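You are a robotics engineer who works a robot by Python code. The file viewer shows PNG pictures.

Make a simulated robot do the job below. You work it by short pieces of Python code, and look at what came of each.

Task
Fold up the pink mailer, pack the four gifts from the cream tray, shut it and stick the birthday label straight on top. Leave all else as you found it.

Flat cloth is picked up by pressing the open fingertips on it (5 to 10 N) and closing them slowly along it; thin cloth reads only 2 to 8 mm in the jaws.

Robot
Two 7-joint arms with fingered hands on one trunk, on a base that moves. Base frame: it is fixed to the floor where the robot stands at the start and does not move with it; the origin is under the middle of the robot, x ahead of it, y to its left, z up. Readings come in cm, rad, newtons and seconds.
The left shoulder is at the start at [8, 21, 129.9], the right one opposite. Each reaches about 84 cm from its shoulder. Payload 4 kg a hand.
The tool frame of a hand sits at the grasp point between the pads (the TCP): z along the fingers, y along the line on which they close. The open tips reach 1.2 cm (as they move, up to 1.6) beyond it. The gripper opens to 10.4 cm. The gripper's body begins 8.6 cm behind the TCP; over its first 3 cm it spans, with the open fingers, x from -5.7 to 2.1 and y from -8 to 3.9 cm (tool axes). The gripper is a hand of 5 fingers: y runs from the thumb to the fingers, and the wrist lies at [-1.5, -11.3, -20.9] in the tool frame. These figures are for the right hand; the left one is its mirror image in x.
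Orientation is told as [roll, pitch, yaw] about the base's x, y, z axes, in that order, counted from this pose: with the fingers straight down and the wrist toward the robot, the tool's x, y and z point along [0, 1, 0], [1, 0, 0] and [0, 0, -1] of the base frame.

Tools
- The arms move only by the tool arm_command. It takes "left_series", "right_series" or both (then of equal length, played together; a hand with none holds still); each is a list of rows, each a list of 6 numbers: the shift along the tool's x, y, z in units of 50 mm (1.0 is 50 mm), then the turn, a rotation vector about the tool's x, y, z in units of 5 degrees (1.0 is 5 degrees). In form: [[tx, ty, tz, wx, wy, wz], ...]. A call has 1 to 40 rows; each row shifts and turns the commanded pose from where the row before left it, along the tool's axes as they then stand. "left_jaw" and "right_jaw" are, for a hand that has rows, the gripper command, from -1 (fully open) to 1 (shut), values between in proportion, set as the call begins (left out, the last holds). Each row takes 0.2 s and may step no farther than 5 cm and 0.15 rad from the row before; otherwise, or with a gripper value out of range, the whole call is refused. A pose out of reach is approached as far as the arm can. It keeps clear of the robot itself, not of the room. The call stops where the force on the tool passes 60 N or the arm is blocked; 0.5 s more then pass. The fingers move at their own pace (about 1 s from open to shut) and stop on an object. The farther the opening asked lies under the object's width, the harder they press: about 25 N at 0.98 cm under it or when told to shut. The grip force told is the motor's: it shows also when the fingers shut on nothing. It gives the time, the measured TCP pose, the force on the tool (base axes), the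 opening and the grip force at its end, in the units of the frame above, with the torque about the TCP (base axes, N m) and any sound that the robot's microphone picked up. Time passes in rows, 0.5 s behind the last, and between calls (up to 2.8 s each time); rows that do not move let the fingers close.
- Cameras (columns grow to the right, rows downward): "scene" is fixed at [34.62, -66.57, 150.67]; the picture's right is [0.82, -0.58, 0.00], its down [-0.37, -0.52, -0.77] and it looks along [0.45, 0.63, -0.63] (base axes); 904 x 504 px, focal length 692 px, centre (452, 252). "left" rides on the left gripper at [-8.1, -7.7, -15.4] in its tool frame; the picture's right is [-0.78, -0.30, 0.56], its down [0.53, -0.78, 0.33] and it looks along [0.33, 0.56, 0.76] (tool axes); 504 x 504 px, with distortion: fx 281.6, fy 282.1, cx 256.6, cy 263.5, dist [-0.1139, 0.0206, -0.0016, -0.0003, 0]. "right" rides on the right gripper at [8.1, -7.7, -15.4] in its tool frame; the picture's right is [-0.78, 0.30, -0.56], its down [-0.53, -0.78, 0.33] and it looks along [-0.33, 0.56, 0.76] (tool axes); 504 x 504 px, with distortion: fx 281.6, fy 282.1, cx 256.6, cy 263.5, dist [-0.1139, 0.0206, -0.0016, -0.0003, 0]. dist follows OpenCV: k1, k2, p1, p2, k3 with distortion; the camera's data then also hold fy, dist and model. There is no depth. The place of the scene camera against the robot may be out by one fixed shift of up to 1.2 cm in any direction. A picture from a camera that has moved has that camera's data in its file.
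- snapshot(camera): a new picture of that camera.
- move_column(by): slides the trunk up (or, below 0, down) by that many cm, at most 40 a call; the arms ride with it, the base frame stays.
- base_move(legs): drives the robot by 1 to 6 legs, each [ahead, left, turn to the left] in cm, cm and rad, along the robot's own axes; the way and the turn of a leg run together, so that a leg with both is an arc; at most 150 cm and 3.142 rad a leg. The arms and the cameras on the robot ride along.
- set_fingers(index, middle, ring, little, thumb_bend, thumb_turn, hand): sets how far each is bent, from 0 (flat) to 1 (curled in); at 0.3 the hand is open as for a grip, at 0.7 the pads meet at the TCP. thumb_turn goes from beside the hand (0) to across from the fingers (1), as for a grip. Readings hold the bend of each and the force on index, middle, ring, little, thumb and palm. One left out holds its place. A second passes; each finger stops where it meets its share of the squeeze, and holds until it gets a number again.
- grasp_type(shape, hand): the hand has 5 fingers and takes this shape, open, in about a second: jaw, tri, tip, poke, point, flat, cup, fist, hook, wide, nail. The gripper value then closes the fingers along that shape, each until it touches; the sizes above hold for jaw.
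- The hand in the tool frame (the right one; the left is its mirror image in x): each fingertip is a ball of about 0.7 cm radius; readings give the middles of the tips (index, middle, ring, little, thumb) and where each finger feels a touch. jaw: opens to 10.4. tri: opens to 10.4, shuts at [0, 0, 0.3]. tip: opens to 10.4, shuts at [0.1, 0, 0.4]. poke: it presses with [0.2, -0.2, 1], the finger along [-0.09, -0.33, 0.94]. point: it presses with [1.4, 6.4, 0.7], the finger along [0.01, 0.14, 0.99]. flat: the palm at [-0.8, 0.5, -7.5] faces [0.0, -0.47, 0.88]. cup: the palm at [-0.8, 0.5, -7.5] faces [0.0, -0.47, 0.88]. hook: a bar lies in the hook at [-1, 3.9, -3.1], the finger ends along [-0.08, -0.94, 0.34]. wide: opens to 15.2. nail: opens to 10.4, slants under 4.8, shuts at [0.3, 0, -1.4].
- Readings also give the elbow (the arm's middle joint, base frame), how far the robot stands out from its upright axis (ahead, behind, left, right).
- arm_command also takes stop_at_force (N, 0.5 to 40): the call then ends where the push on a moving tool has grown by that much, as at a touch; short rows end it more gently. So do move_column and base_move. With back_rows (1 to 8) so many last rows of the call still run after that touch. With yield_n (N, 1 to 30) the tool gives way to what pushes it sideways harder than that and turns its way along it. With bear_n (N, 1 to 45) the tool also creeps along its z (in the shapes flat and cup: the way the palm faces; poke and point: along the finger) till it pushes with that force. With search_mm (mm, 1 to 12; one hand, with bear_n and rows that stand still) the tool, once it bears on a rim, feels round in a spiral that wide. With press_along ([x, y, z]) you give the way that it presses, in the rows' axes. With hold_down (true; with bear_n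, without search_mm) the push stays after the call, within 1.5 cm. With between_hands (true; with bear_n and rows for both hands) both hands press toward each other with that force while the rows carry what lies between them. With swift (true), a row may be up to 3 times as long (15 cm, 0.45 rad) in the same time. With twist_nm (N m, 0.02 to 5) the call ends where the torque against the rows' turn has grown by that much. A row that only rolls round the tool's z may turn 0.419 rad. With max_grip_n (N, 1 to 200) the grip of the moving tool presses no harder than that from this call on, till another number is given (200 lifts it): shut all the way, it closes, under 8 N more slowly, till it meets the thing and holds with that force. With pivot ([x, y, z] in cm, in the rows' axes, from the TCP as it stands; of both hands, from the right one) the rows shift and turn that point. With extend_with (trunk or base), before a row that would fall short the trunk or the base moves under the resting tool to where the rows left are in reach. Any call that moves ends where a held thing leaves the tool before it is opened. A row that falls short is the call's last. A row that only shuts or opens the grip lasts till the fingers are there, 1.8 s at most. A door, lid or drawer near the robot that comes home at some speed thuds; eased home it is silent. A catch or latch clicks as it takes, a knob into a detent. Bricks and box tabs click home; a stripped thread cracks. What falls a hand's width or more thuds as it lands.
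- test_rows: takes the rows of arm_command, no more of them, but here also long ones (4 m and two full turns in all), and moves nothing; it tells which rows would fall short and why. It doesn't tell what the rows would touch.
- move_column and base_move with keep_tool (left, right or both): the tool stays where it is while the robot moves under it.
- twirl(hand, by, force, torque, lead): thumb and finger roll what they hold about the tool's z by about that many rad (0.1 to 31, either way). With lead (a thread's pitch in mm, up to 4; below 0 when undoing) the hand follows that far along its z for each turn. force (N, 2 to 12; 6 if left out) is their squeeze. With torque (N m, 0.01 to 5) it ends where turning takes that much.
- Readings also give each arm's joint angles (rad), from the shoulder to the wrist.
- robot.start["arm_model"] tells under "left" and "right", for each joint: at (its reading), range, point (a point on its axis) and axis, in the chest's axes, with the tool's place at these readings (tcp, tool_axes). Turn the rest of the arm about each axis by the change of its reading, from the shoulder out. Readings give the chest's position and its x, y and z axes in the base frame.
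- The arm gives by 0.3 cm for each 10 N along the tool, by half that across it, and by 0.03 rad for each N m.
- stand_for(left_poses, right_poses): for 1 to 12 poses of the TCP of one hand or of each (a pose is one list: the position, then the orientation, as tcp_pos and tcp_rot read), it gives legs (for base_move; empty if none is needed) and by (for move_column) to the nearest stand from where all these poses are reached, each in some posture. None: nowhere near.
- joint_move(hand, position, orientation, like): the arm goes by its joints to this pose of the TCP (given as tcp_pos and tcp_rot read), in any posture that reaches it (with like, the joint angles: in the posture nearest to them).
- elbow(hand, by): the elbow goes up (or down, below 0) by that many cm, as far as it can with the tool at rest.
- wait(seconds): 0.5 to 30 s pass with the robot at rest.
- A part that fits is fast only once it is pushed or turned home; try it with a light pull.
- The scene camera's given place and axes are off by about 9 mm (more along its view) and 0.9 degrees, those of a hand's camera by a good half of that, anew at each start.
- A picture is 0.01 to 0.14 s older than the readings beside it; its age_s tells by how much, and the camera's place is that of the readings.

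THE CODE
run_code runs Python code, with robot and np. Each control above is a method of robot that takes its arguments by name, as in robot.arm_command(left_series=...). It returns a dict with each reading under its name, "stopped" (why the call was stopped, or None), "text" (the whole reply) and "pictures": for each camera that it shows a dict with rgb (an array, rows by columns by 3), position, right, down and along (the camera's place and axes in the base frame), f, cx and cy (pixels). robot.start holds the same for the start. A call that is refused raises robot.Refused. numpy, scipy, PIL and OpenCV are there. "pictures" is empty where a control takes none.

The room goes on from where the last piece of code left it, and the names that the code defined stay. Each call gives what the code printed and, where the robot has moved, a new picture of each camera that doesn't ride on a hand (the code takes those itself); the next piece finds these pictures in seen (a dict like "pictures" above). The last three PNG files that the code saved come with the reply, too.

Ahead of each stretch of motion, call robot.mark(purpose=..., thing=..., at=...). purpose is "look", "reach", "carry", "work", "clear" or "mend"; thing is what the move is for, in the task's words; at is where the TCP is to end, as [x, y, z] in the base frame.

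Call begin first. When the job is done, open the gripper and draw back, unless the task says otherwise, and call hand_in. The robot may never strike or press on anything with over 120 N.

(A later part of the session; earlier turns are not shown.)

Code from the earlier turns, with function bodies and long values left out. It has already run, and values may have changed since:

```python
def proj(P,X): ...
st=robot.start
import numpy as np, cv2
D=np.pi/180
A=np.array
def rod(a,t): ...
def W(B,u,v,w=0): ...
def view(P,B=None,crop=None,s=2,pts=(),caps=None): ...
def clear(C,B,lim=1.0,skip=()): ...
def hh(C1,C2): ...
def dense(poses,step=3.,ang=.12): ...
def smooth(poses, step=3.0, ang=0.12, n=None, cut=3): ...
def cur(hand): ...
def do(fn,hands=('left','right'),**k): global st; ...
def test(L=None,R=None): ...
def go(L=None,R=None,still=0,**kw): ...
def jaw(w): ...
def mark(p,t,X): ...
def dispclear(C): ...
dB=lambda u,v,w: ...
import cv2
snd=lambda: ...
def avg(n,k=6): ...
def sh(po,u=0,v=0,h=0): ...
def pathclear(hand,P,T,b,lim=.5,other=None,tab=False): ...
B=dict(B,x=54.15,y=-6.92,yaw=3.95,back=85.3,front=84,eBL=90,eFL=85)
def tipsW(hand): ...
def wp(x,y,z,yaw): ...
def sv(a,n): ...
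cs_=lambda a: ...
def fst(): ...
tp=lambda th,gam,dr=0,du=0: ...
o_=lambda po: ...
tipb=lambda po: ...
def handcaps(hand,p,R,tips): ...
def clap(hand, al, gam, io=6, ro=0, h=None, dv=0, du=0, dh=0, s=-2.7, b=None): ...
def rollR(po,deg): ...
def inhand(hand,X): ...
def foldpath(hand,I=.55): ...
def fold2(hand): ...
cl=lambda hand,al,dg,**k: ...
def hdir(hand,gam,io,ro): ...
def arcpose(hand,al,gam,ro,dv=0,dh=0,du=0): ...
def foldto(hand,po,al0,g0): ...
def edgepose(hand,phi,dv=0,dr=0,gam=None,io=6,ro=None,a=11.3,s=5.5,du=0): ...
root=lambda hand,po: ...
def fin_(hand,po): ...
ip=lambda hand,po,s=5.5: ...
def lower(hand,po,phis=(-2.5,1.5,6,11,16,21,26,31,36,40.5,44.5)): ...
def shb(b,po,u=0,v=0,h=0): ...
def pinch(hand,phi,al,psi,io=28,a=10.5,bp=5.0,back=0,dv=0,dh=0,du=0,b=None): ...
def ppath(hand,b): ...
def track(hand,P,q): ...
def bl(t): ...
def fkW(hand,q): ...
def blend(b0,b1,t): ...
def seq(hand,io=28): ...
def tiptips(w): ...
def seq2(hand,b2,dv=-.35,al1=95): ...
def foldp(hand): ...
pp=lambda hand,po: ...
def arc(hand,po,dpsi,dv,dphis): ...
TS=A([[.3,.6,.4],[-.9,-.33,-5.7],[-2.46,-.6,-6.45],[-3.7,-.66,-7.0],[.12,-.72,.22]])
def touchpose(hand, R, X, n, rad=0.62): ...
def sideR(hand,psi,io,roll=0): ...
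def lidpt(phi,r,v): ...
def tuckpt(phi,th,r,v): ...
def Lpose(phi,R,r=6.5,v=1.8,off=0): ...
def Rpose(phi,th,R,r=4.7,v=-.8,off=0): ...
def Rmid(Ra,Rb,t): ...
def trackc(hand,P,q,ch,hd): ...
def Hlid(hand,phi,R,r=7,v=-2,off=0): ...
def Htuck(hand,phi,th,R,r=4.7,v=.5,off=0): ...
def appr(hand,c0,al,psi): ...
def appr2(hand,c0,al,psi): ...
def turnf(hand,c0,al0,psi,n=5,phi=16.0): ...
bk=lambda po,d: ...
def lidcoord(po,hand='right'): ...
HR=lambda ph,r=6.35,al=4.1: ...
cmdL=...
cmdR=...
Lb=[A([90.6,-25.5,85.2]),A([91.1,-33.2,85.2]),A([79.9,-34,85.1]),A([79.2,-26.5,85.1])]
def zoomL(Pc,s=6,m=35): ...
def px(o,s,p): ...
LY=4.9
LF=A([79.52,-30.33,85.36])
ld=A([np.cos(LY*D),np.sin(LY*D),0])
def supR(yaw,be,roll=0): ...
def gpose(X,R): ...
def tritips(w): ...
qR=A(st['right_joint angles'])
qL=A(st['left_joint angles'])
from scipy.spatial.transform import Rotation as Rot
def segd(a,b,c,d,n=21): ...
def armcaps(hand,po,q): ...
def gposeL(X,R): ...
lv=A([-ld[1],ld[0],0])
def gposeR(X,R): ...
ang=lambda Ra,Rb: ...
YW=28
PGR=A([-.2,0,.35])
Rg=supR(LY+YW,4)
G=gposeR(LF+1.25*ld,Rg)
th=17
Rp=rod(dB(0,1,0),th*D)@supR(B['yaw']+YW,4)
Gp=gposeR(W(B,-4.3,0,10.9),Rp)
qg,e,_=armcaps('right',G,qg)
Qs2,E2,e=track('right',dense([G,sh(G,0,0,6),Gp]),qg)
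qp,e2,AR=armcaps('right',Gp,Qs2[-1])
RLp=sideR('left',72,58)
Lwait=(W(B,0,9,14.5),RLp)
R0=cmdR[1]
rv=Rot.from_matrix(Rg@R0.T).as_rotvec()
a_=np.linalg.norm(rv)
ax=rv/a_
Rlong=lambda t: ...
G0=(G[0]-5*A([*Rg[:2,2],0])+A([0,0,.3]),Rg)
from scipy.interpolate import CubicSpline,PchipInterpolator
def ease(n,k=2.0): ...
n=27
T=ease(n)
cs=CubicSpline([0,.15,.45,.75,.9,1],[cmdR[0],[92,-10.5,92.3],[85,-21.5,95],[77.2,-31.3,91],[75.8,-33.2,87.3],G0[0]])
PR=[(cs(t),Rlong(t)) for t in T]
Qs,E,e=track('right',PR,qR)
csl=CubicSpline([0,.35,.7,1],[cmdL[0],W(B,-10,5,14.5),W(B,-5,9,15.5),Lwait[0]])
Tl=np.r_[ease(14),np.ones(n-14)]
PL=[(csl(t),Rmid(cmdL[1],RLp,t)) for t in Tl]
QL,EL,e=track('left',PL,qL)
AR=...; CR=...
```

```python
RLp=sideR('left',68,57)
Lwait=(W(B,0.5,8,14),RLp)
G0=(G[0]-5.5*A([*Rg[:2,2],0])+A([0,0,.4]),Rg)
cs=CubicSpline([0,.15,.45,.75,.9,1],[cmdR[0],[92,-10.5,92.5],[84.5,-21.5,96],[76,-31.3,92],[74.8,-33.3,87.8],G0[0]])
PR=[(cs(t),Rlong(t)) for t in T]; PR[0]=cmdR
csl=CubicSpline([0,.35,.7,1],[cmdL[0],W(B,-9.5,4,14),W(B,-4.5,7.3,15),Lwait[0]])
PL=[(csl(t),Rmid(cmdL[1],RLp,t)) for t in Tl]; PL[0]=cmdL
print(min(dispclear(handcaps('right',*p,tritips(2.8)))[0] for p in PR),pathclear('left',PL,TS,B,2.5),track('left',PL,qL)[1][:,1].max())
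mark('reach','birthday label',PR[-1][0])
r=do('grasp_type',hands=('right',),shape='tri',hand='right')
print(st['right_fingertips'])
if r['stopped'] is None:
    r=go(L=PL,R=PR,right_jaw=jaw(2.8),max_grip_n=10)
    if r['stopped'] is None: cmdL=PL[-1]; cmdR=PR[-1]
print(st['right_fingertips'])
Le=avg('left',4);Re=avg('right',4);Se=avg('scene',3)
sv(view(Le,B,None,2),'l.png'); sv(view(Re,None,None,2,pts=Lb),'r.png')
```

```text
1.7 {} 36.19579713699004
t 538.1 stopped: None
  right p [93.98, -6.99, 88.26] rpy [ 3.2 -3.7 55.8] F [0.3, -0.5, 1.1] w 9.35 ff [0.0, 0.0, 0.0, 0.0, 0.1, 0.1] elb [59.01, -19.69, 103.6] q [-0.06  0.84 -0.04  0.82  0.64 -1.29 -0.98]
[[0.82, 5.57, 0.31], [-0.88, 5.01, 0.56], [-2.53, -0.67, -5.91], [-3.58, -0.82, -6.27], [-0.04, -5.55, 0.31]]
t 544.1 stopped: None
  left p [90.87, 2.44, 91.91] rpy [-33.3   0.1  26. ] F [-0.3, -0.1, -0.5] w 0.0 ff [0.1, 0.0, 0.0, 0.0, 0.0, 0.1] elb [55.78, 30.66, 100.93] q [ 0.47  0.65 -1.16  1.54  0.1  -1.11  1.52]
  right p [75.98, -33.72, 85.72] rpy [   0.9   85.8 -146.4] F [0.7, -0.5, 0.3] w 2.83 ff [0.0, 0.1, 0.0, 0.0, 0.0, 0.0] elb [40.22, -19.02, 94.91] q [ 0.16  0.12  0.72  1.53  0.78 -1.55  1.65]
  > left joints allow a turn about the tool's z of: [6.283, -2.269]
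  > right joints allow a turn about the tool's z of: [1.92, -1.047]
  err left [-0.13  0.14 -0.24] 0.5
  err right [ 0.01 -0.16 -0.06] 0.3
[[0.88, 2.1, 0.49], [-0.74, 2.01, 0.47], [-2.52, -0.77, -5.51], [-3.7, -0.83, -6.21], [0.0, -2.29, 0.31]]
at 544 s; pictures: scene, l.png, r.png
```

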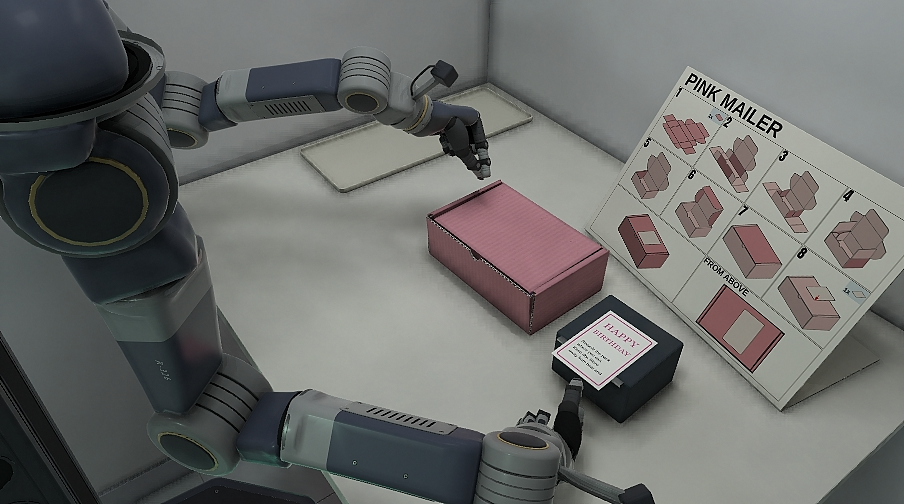

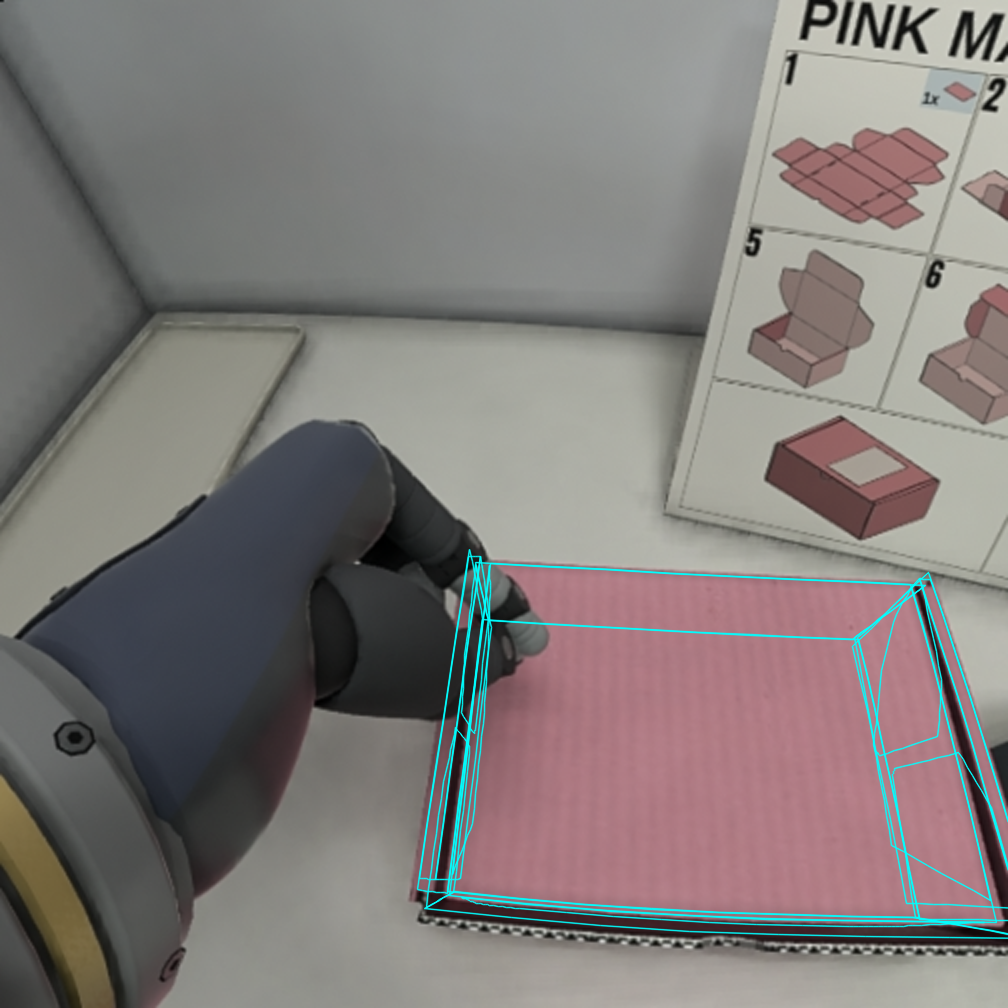

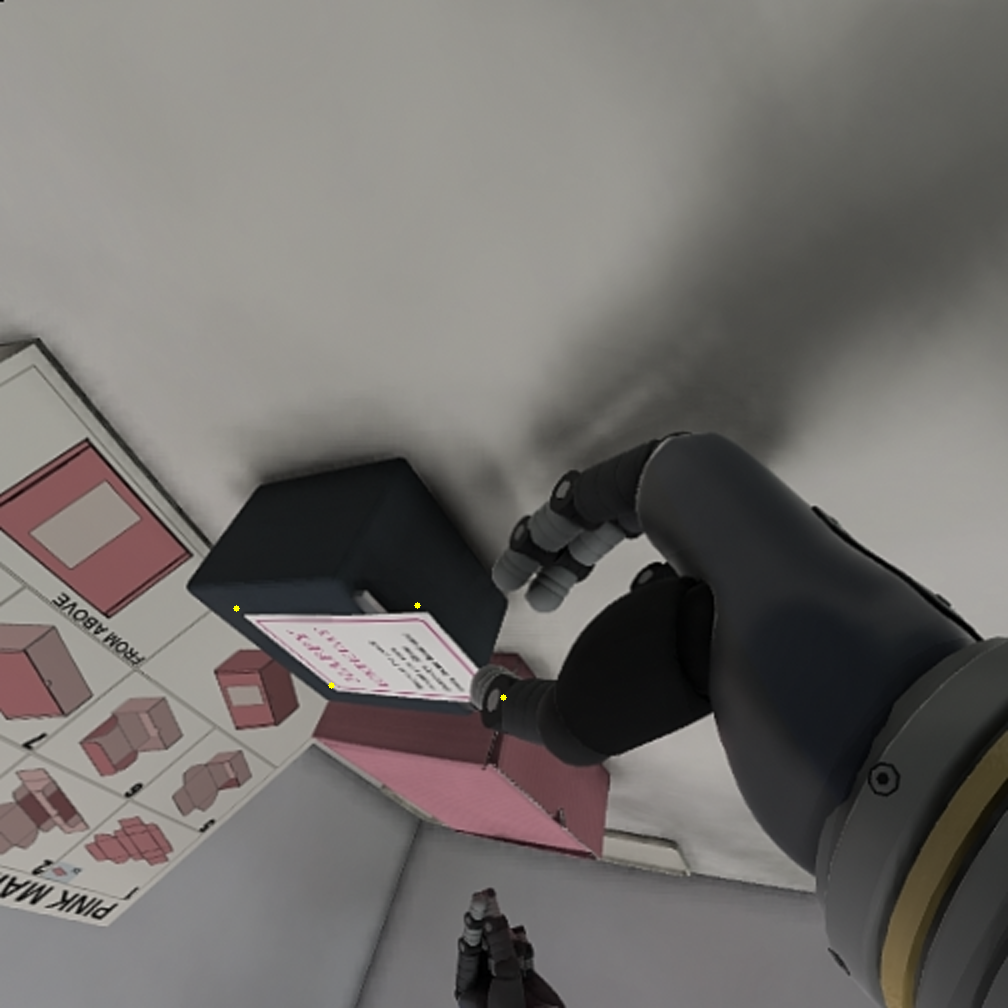

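```python
Lt=[A([90.47,-25.54,85.52]),A([91.14,-33.18,85.48]),A([79.86,-34.11,85.3]),A([79.17,-26.56,85.38])]
def zoomP(Pc,box,s,pts,g=.7):
    x0,y0,x1,y1=box
    im=cv2.resize(Pc['rgb'][y0:y1,x0:x1],None,fx=s,fy=s,interpolation=cv2.INTER_CUBIC); im=(255*(im/255.)**g).astype(np.uint8)
    for X in pts:
        rad=4
        if isinstance(X,tuple): X,r_=X; rad=int(s*r_*Pc['f']/np.linalg.norm(X-A(Pc['position'])))
        u,v=np.ravel(proj(Pc,X))[:2]; cv2.circle(im,(int((u-x0+.5)*s),int((v-y0+.5)*s)),rad,(0,255,255),1)
    return im
TW=tipsW('right')
sv(zoomP(Re,(110,260,300,370),5,Lt+[(TW[i],.7) for i in (0,1,4)]),'a.png')
sv(zoomP(Se,(535,290,675,440),6,Lt+[(TW[i],.7) for i in (0,1,4)]),'b.png')
print(np.round(TW,2))
```

```text
[[ 76.74 -34.28  83.59]
 [ 75.85 -32.93  83.68]
 [ 70.04 -34.54  86.89]
 [ 68.82 -33.92  87.  ]
 [ 76.38 -33.46  87.98]]
at 544 s; pictures: a.png, b.png
```

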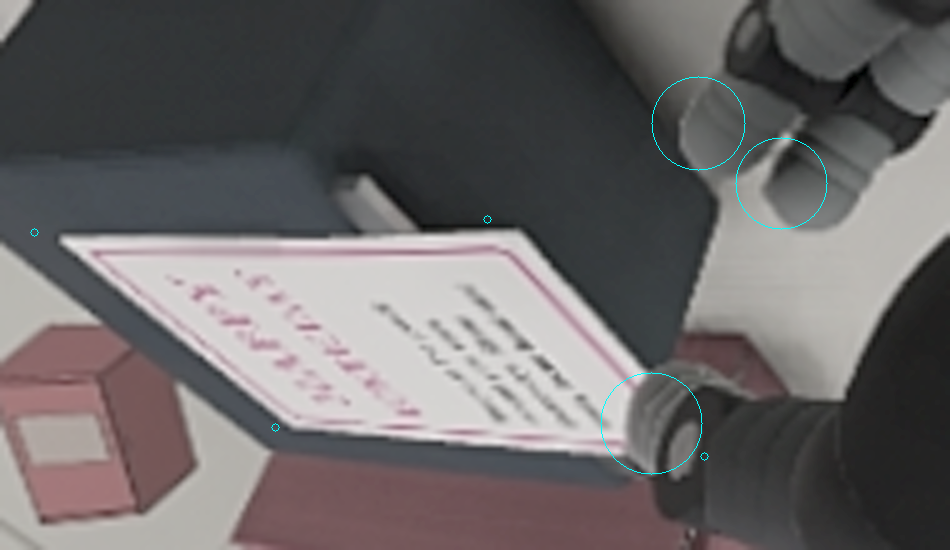

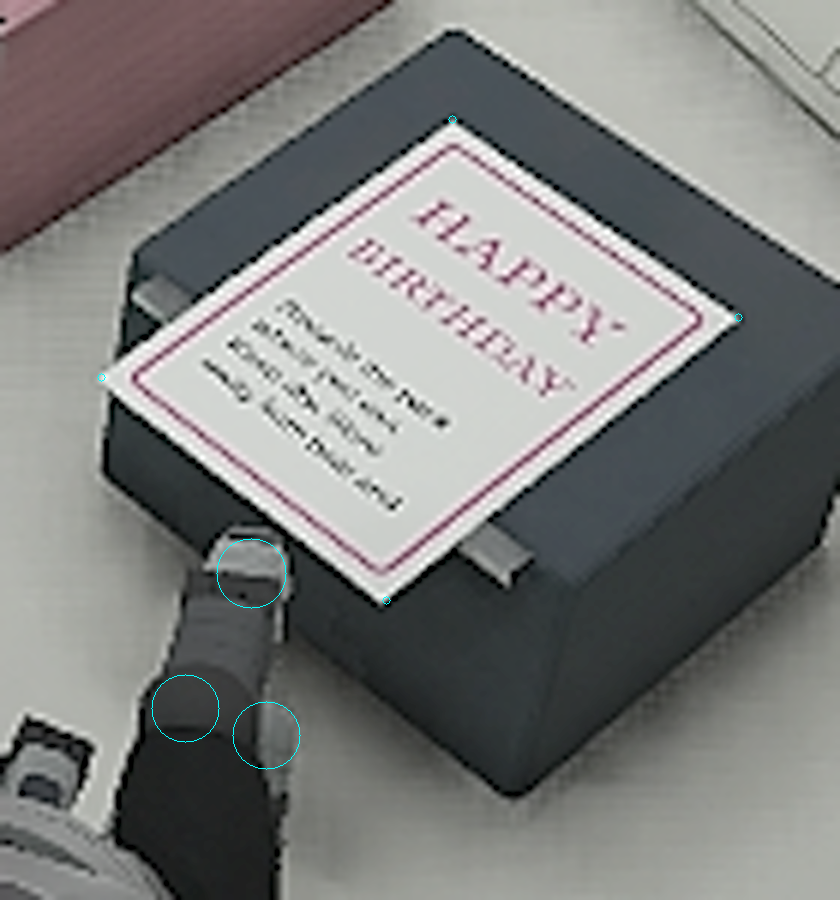

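```python
PGR=A([0,-.08,.35]); G=gposeR(LF+1.12*ld,Rg)
G=sh(G,0,.12,.04)
P=[cmdR]+[(cmdR[0]+(G[0]-cmdR[0])*t,Rg) for t in (.15,.42,.7,.9,1)]
mark('reach','birthday label',G[0])
r=go(R=P,max_grip_n=8)
if r['stopped'] is None: cmdR=P[-1]
Re=avg('right',4);Se=avg('scene',3); TW=tipsW('right'); print(np.round((A(TW)-LF)@np.c_[ld,lv,[0,0,1]],2))
sv(zoomP(Re,(130,250,330,390),5,Lt+[(TW[i],.7) for i in (0,1,4)]),'a.png')
sv(zoomP(Se,(535,290,675,440),6,Lt+[(TW[i],.7) for i in (0,1,4)]),'b.png')
```

```text
t 545.4 stopped: None
  right p [80.1, -30.51, 85.13] rpy [   2.1   85.8 -145.1] F [-0.6, 0.3, -0.5] w 2.83 ff [0.0, 0.0, 0.1, 0.0, 0.1, 0.0] elb [40.69, -18.89, 95.1] q [ 0.06  0.14  0.65  1.49  0.75 -1.42  1.74]
  > right joints allow a turn about the tool's z of: [1.92, -1.047]
  err right [-0.23 -0.2  -0.21] 0.3
[[ 1.27 -0.86 -2.36]
 [ 0.5   0.57 -2.27]
 [-5.42 -0.54  0.94]
 [-6.59  0.18  1.05]
 [ 0.98 -0.    2.03]]
at 545 s; pictures: scene, a.png, b.png
```

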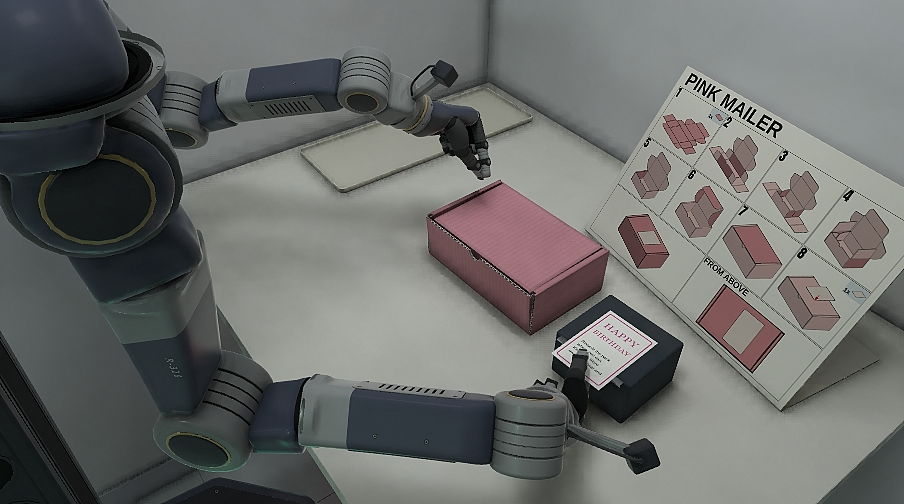

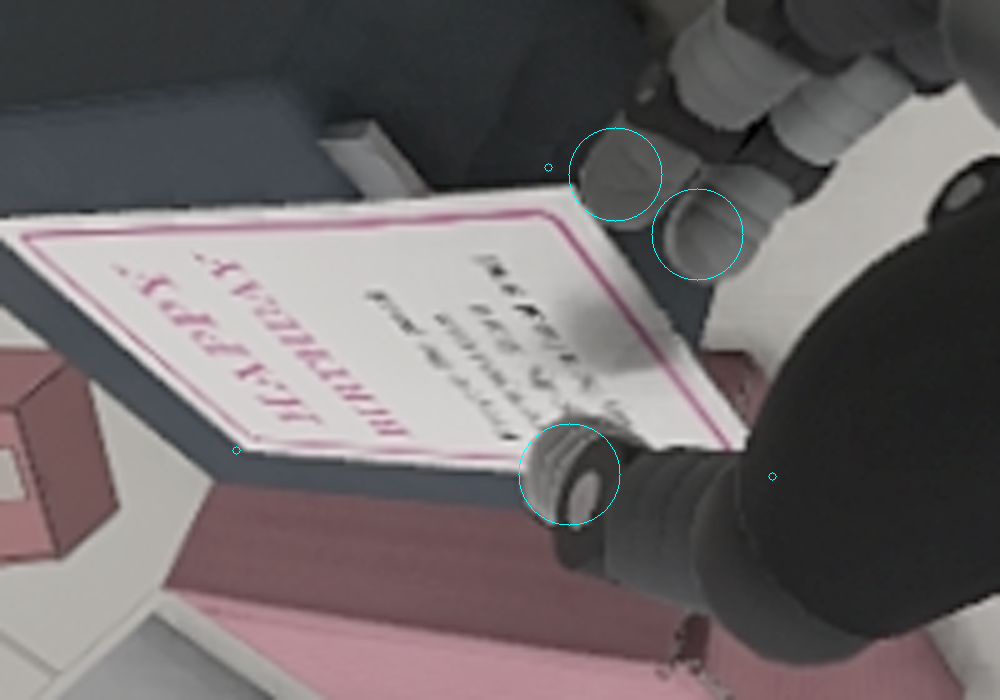

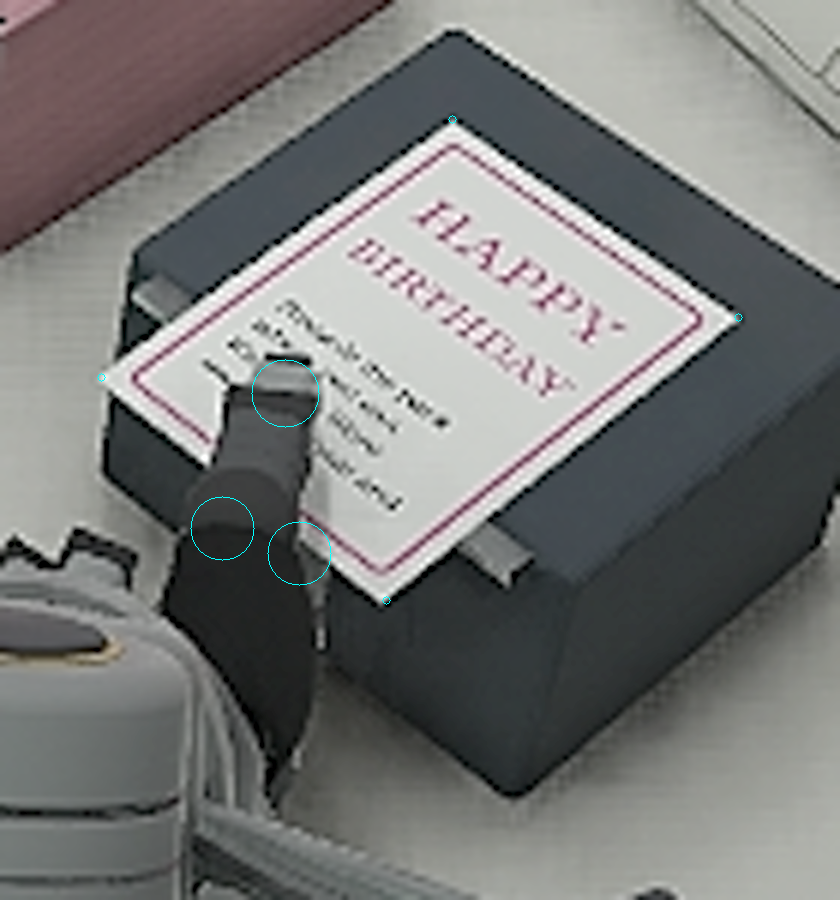

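```python
G2=sh(cmdR,.33,.12,.22)
mark('reach','birthday label',G2[0])
r=go(R=[cmdR,G2,G2,G2,G2,G2],right_jaw=1,max_grip_n=7)
if r['stopped'] is None: cmdR=G2
print(st['right_fingertips'],st['right_finger_force'],snd())
Re=avg('right',4);Se=avg('scene',3); TW=tipsW('right'); print(np.round((A(TW)-LF)@np.c_[ld,lv,[0,0,1]],2))
sv(zoomP(Re,(110,250,330,390),4,Lt+[(TW[i],.7) for i in (0,1,4)]),'a.png')
sv(zoomP(Se,(535,290,675,440),6,Lt+[(TW[i],.7) for i in (0,1,4)]),'b.png')
```

```text
t 546.9 stopped: None
  right p [80.25, -30.38, 85.38] rpy [   1.4   85.8 -145.9] F [-2.0, 0.4, 0.0] w 0.03 ff [2.5, 0.4, 0.0, 0.1, 1.6, 0.0] elb [40.64, -19.39, 95.07] q [ 0.06  0.14  0.65  1.5   0.75 -1.42  1.76]
  > left_mean force: [-0.14, -0.05, -0.07]
  > right_mean force: [-0.21, -0.42, -0.26]
  > right_touch: [[1.06, 0.0, 0.68], [-0.76, -0.22, 0.46], -, -, [0.05, -0.17, 0.51]]
  > right joints allow a turn about the tool's z of: [1.92, -1.047]
  err right [-0.4  -0.21 -0.18] 0.3
[]
[[0.87, 0.33, 0.41], [-0.8, 0.4, 0.35], [-2.52, -0.77, -5.51], [-3.7, -0.83, -6.21], [-0.05, -0.88, 0.38]] 4.6 None
[[ 1.47 -0.7  -0.34]
 [ 0.63  0.74 -0.41]
 [-5.26 -0.42  1.18]
 [-6.43  0.3   1.29]
 [ 1.09  0.14  0.87]]
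at 547 s; pictures: scene, a.png, b.png
```

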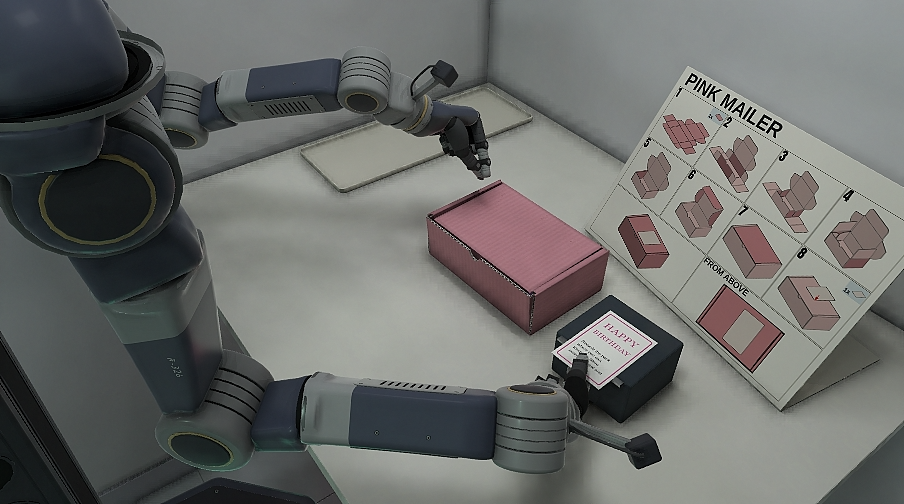

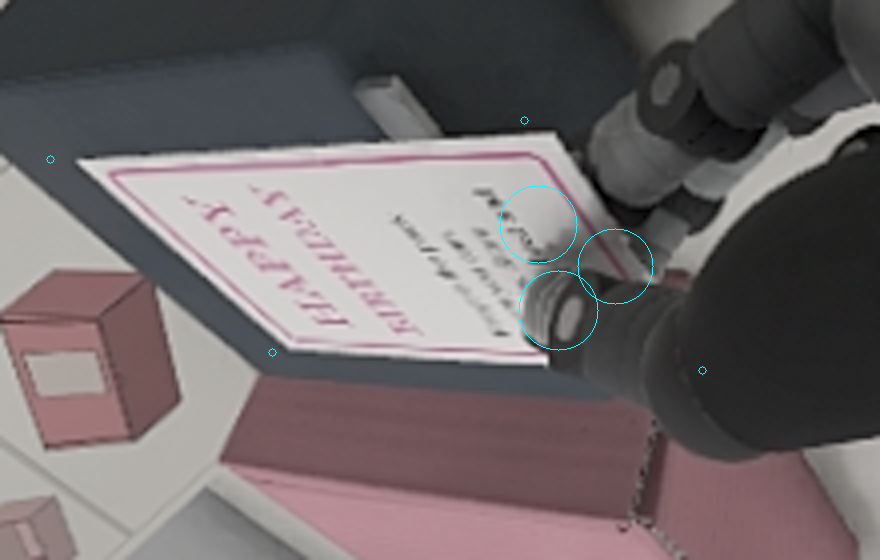

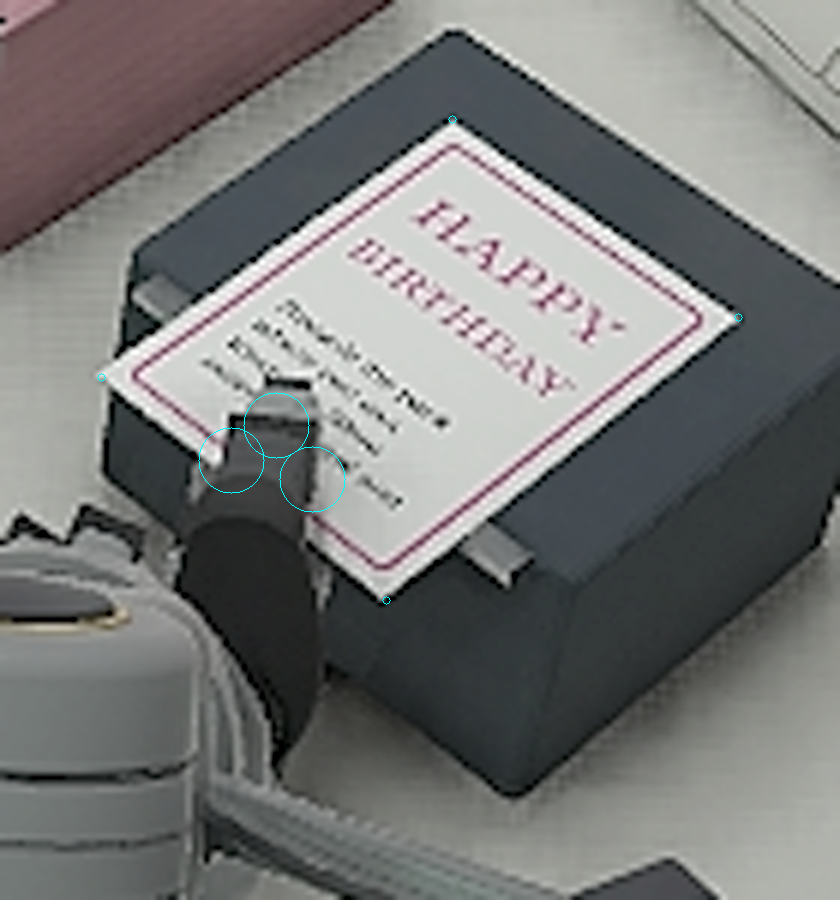

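```python
P=[cmdR,cmdR]+[(cmdR[0]-a*ld+A([0,0,h]),Rg) for a,h in ((0,.2),(.05,.6),(.15,1.1),(.3,1.6),(.45,2.1),(.55,2.5))]
mark('carry','birthday label',P[-1][0])
r=go(R=P,right_jaw=1,max_grip_n=8,stop_at_force=7)
if r['stopped'] is None: cmdR=P[-1]
print(st['right_fingertips'],st['right_finger_force'],snd())
Re=avg('right',4);Se=avg('scene',3); TW=tipsW('right')
sv(zoomP(Re,(90,220,330,390),4,Lt),'a.png')
sv(zoomP(Se,(535,280,700,440),6,Lt),'b.png')
```

```text
t 548.4 stopped: stopped in row 5 (right hand): the force on the tool changed by as much as was asked; the commanded pose now lies on the row's line, as far along as the tool got
  right p [80.16, -30.44, 85.87] rpy [  -5.2   85.2 -152.3] F [-4.6, 1.9, -5.4] w 0.03 ff [12.0, 3.5, 0.1, 0.0, 6.1, 0.1] elb [40.99, -19.04, 95.34] q [ 0.06  0.15  0.65  1.51  0.73 -1.44  1.78]
  > right_touch: [[1.29, 0.35, 0.93], [-0.84, -0.09, 0.36], -, -, [0.02, -0.11, 0.32]]
  > right joints allow a turn about the tool's z of: [2.094, -1.047]
  > stopped in row 5 (right hand): the force on the tool changed by as much as was asked; the commanded pose now lies on the row's line, as far along as the tool got
  err right [ 0.06 -0.23 -2.19] 0.9
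[]
[[0.98, 0.38, 0.5], [-0.8, 0.4, 0.35], [-2.44, -0.57, -6.55], [-3.65, -0.62, -7.01], [0.0, -0.69, 0.21]] 7.4 None
at 548 s; pictures: scene, a.png, b.png
```

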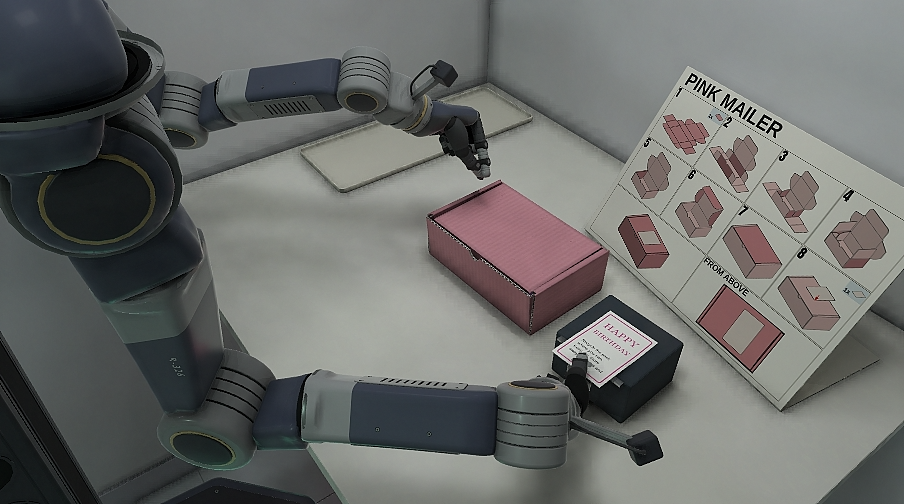

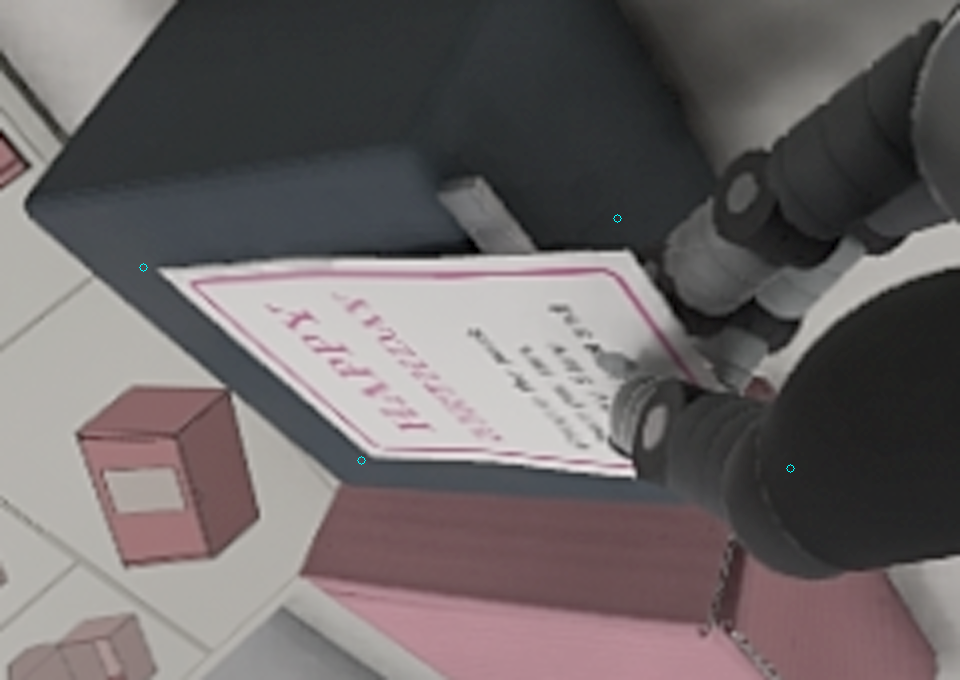

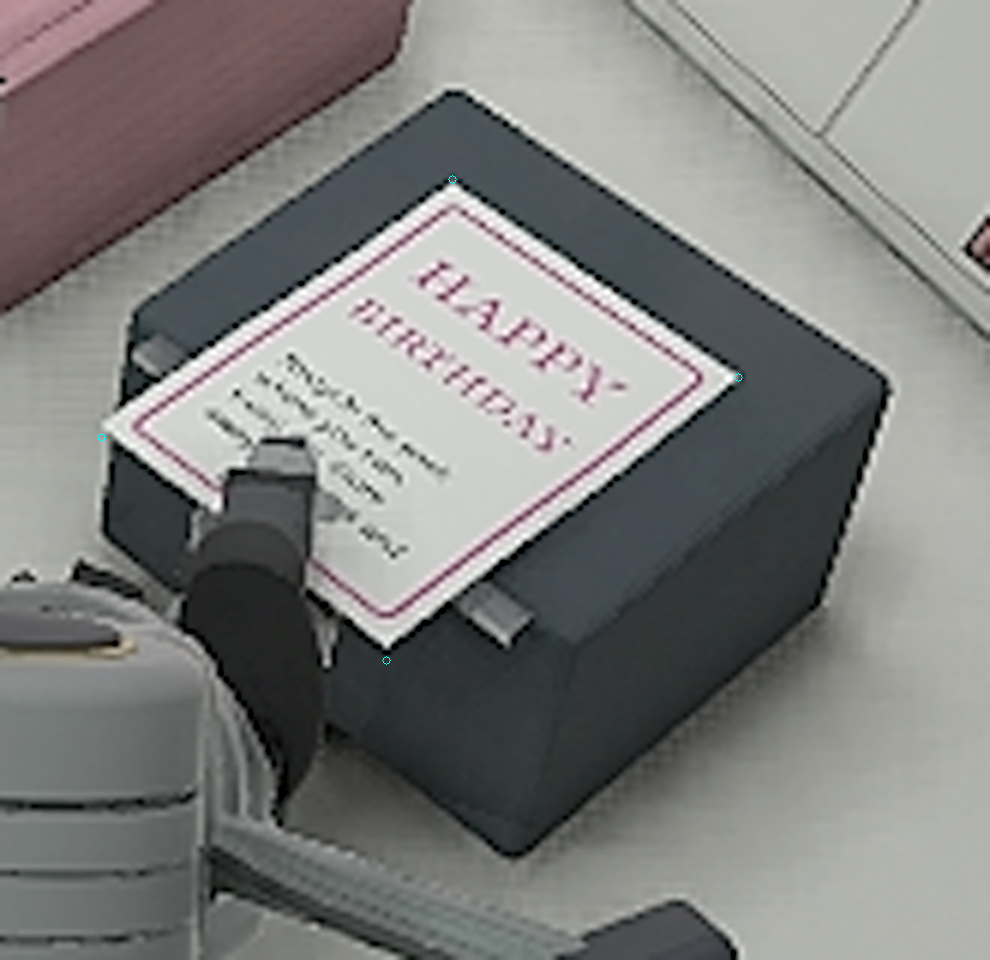

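```python
r=do('wait',hands=('right',),seconds=1.0)
print(st['right_fingertips'],st['right_finger_force'],st['right_wrist_torque'])
Re=avg('right',6);Se=avg('scene',4); TW=tipsW('right'); print(np.round((A(TW)-LF)@np.c_[ld,lv,[0,0,1]],2))
sv(zoomP(Re,(190,255,300,345),9,[],.6),'a.png')
sv(zoomP(Se,(545,330,635,400),11,[],.7),'b.png')
```

```text
t 549.4 stopped: None
  right p [80.16, -30.45, 85.86] rpy [  -6.3   85.5 -153.3] F [-6.1, 1.8, -5.1] w 0.03 ff [13.4, 3.5, 0.0, 0.0, 6.1, 0.0] elb [40.99, -19.04, 95.34] q [ 0.06  0.15  0.65  1.51  0.74 -1.44  1.77]
  > left_mean force: [-0.1, -0.26, -0.05]
  > right_mean force: [-5.48, 1.39, -4.92]
  > right_touch: [[1.32, 0.31, 0.91], [-0.94, -0.13, 0.36], -, -, [-0.01, -0.05, 0.3]]
[[0.98, 0.38, 0.5], [-0.86, 0.32, 0.34], [-2.54, -0.44, -6.49], [-3.78, -0.65, -7.03], [0.0, -0.69, 0.21]] 8.5 [0.03, 0.13, 0.01]
[[ 1.5  -0.82  0.07]
 [ 0.5   0.73  0.16]
 [-6.24 -0.97  1.47]
 [-7.29 -0.12  1.73]
 [ 0.86 -0.06  1.17]]
at 549 s; pictures: scene, a.png, b.png
```

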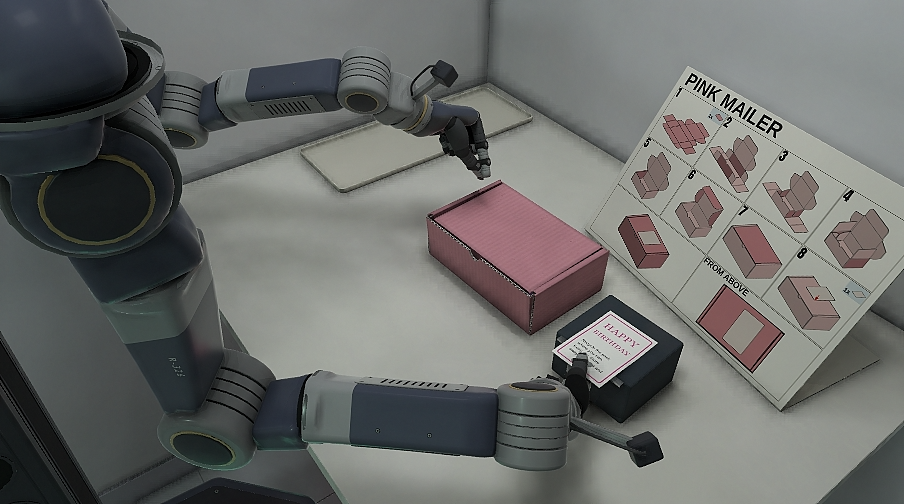

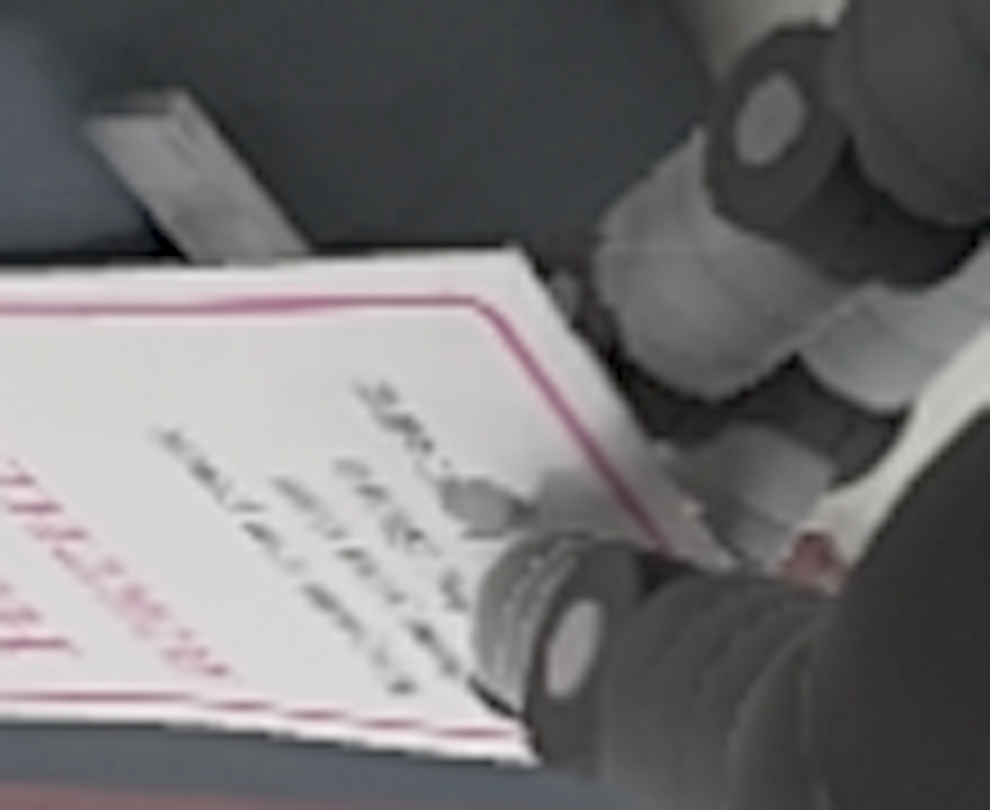

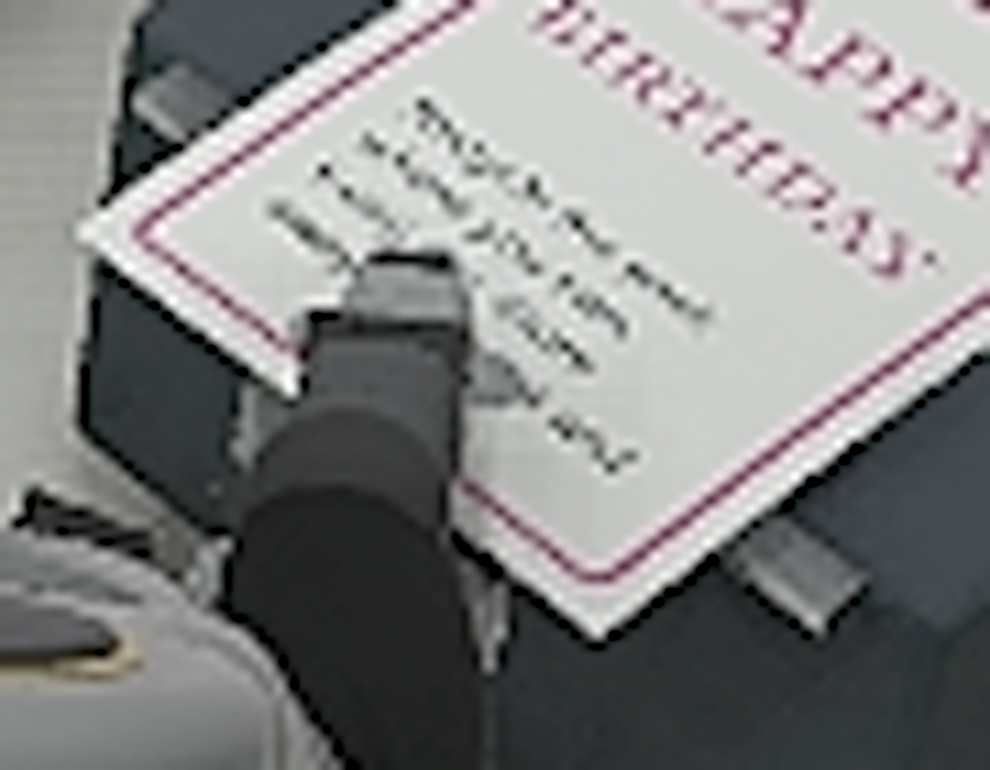

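```python
c0=(cur('right')[0]+A([.35,.25,.75]),Rg)
P=[c0]+[(c0[0]-a*ld+A([0,0,h]),Rg) for a,h in ((.2,-.1),(.5,-.2),(.8,-.25),(1.0,-.25),(1.0,-.25),(1.0,-.25))]
mark('carry','birthday label',P[-1][0])
r=go(R=P,right_jaw=1,max_grip_n=8,stop_at_force=12)
cmdR=P[-1]
print(st['right_fingertips'],st['right_finger_force'],st['right_wrist_torque'],snd())
Re=avg('right',4);Se=avg('scene',3); TW=tipsW('right')
sv(zoomP(Re,(90,220,330,390),4,Lt),'a.png')
sv(zoomP(Se,(535,280,700,440),6,Lt),'b.png')
```

```text
t 550.7 stopped: None
  right p [79.6, -30.43, 85.84] rpy [  -2.2   85.9 -149.6] F [0.0, 0.7, 0.2] w 0.03 ff [3.6, 2.5, 0.0, 0.1, 5.6, 0.0] elb [40.35, -19.15, 95.13] q [ 0.07  0.13  0.65  1.52  0.76 -1.44  1.76]
  > left_mean force: [-0.58, -0.01, -0.3]
  > right_mean force: [-0.35, 0.22, -0.18]
  > right_touch: [[0.93, -0.15, 0.38], [-0.94, -0.2, 0.41], -, -, [-0.08, -0.25, 0.27]]
  > right joints allow a turn about the tool's z of: [2.094, -1.047]
  err right [ 0.09 -0.14 -0.52] 0.3
[]
[[0.96, 0.32, 0.42], [-0.86, 0.32, 0.34], [-2.54, -0.44, -6.49], [-3.78, -0.65, -7.03], [0.04, -0.79, 0.29]] 5.9 [-0.01, 0.0, 0.03] None
at 551 s; pictures: scene, a.png, b.png
```

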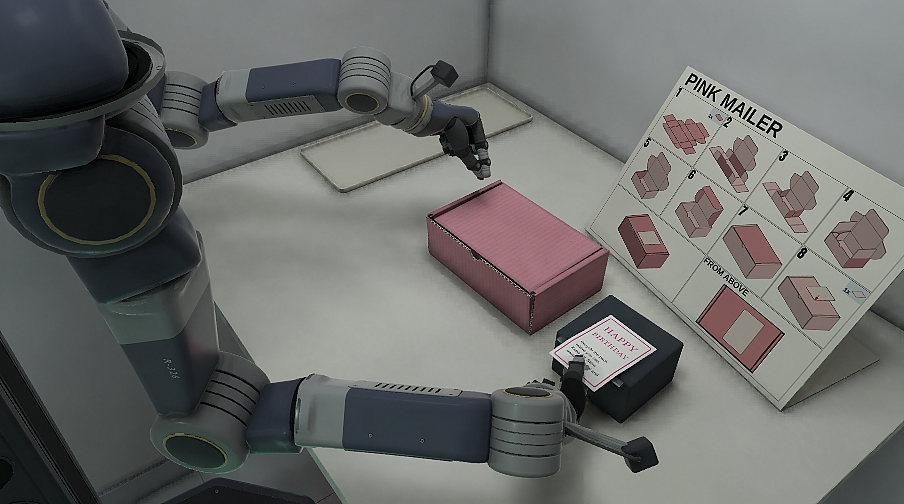

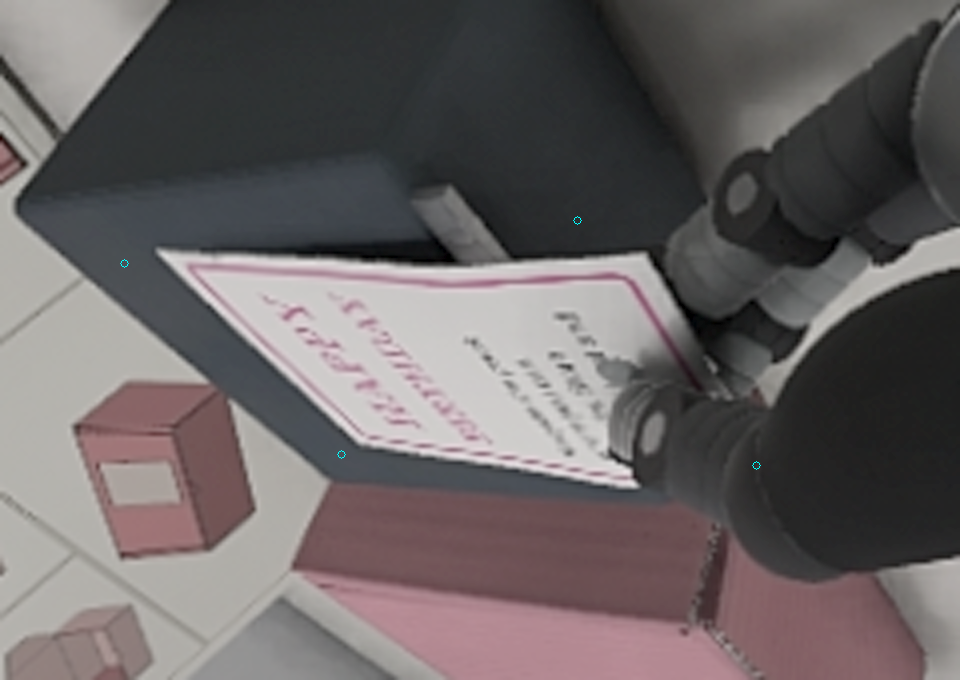

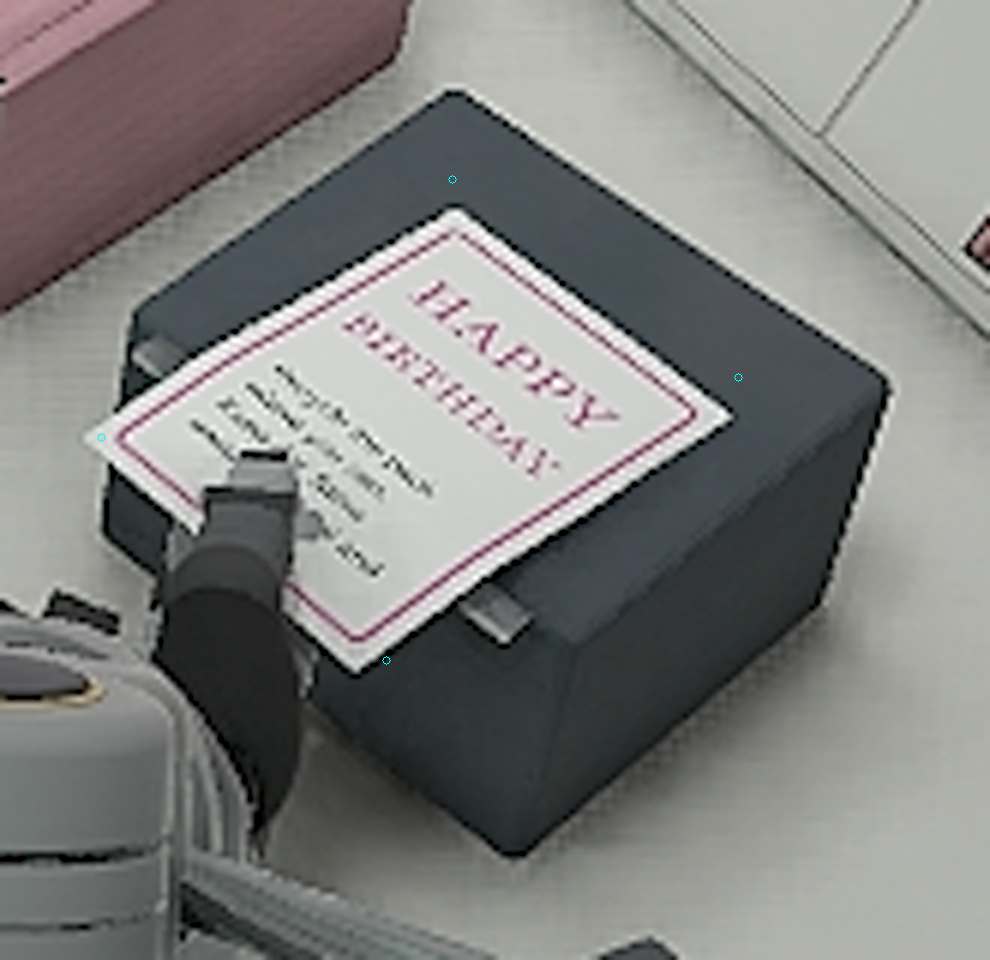

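```python
cmdR=(cur('right')[0]+A([.1,.15,.15]),Rg)
keys=[cmdR,sh(cmdR,-.2,0,2.5),sh(cmdR,.3,2,6.5),sh(cmdR,1.5,6,8.5)]
P=smooth(keys,n=7)
mark('carry','birthday label',P[-1][0])
r=go(R=P,right_jaw=1,max_grip_n=8)
if r['stopped'] is None: cmdR=P[-1]
print(st['right_fingertips'],st['right_finger_force'],snd())
Re=avg('right',4);Se=avg('scene',4);Le=avg('left',3)
sv(zoomP(Re,(90,180,330,390),4,[]),'a.png')
sv(zoomP(Se,(490,210,690,400),5,[]),'b.png'); sv(view(Le,None,None,2),'l.png')
```

```text
t 552.6 stopped: None
  right p [80.73, -24.61, 94.26] rpy [  -2.6   85.8 -149.8] F [0.1, -0.2, 0.3] w 0.03 ff [3.6, 2.7, 0.1, 0.1, 5.7, 0.1] elb [39.93, -18.76, 94.78] q [-0.05  0.12  0.56  1.82  0.7  -1.51  2.1 ]
  > right_touch: [[0.94, -0.27, 0.38], [-0.9, -0.19, 0.39], -, -, [-0.02, -0.25, 0.31]]
  > right joints allow a turn about the tool's z of: [1.396, -3.665]
  err right [-0.09 -0.41 -0.23] 0.3
[]
[[0.96, 0.32, 0.42], [-0.89, 0.31, 0.36], [-2.54, -0.44, -6.49], [-3.78, -0.65, -7.03], [0.04, -0.79, 0.29]] 5.5 None
at 553 s; pictures: scene, a.png, b.png, l.png
```

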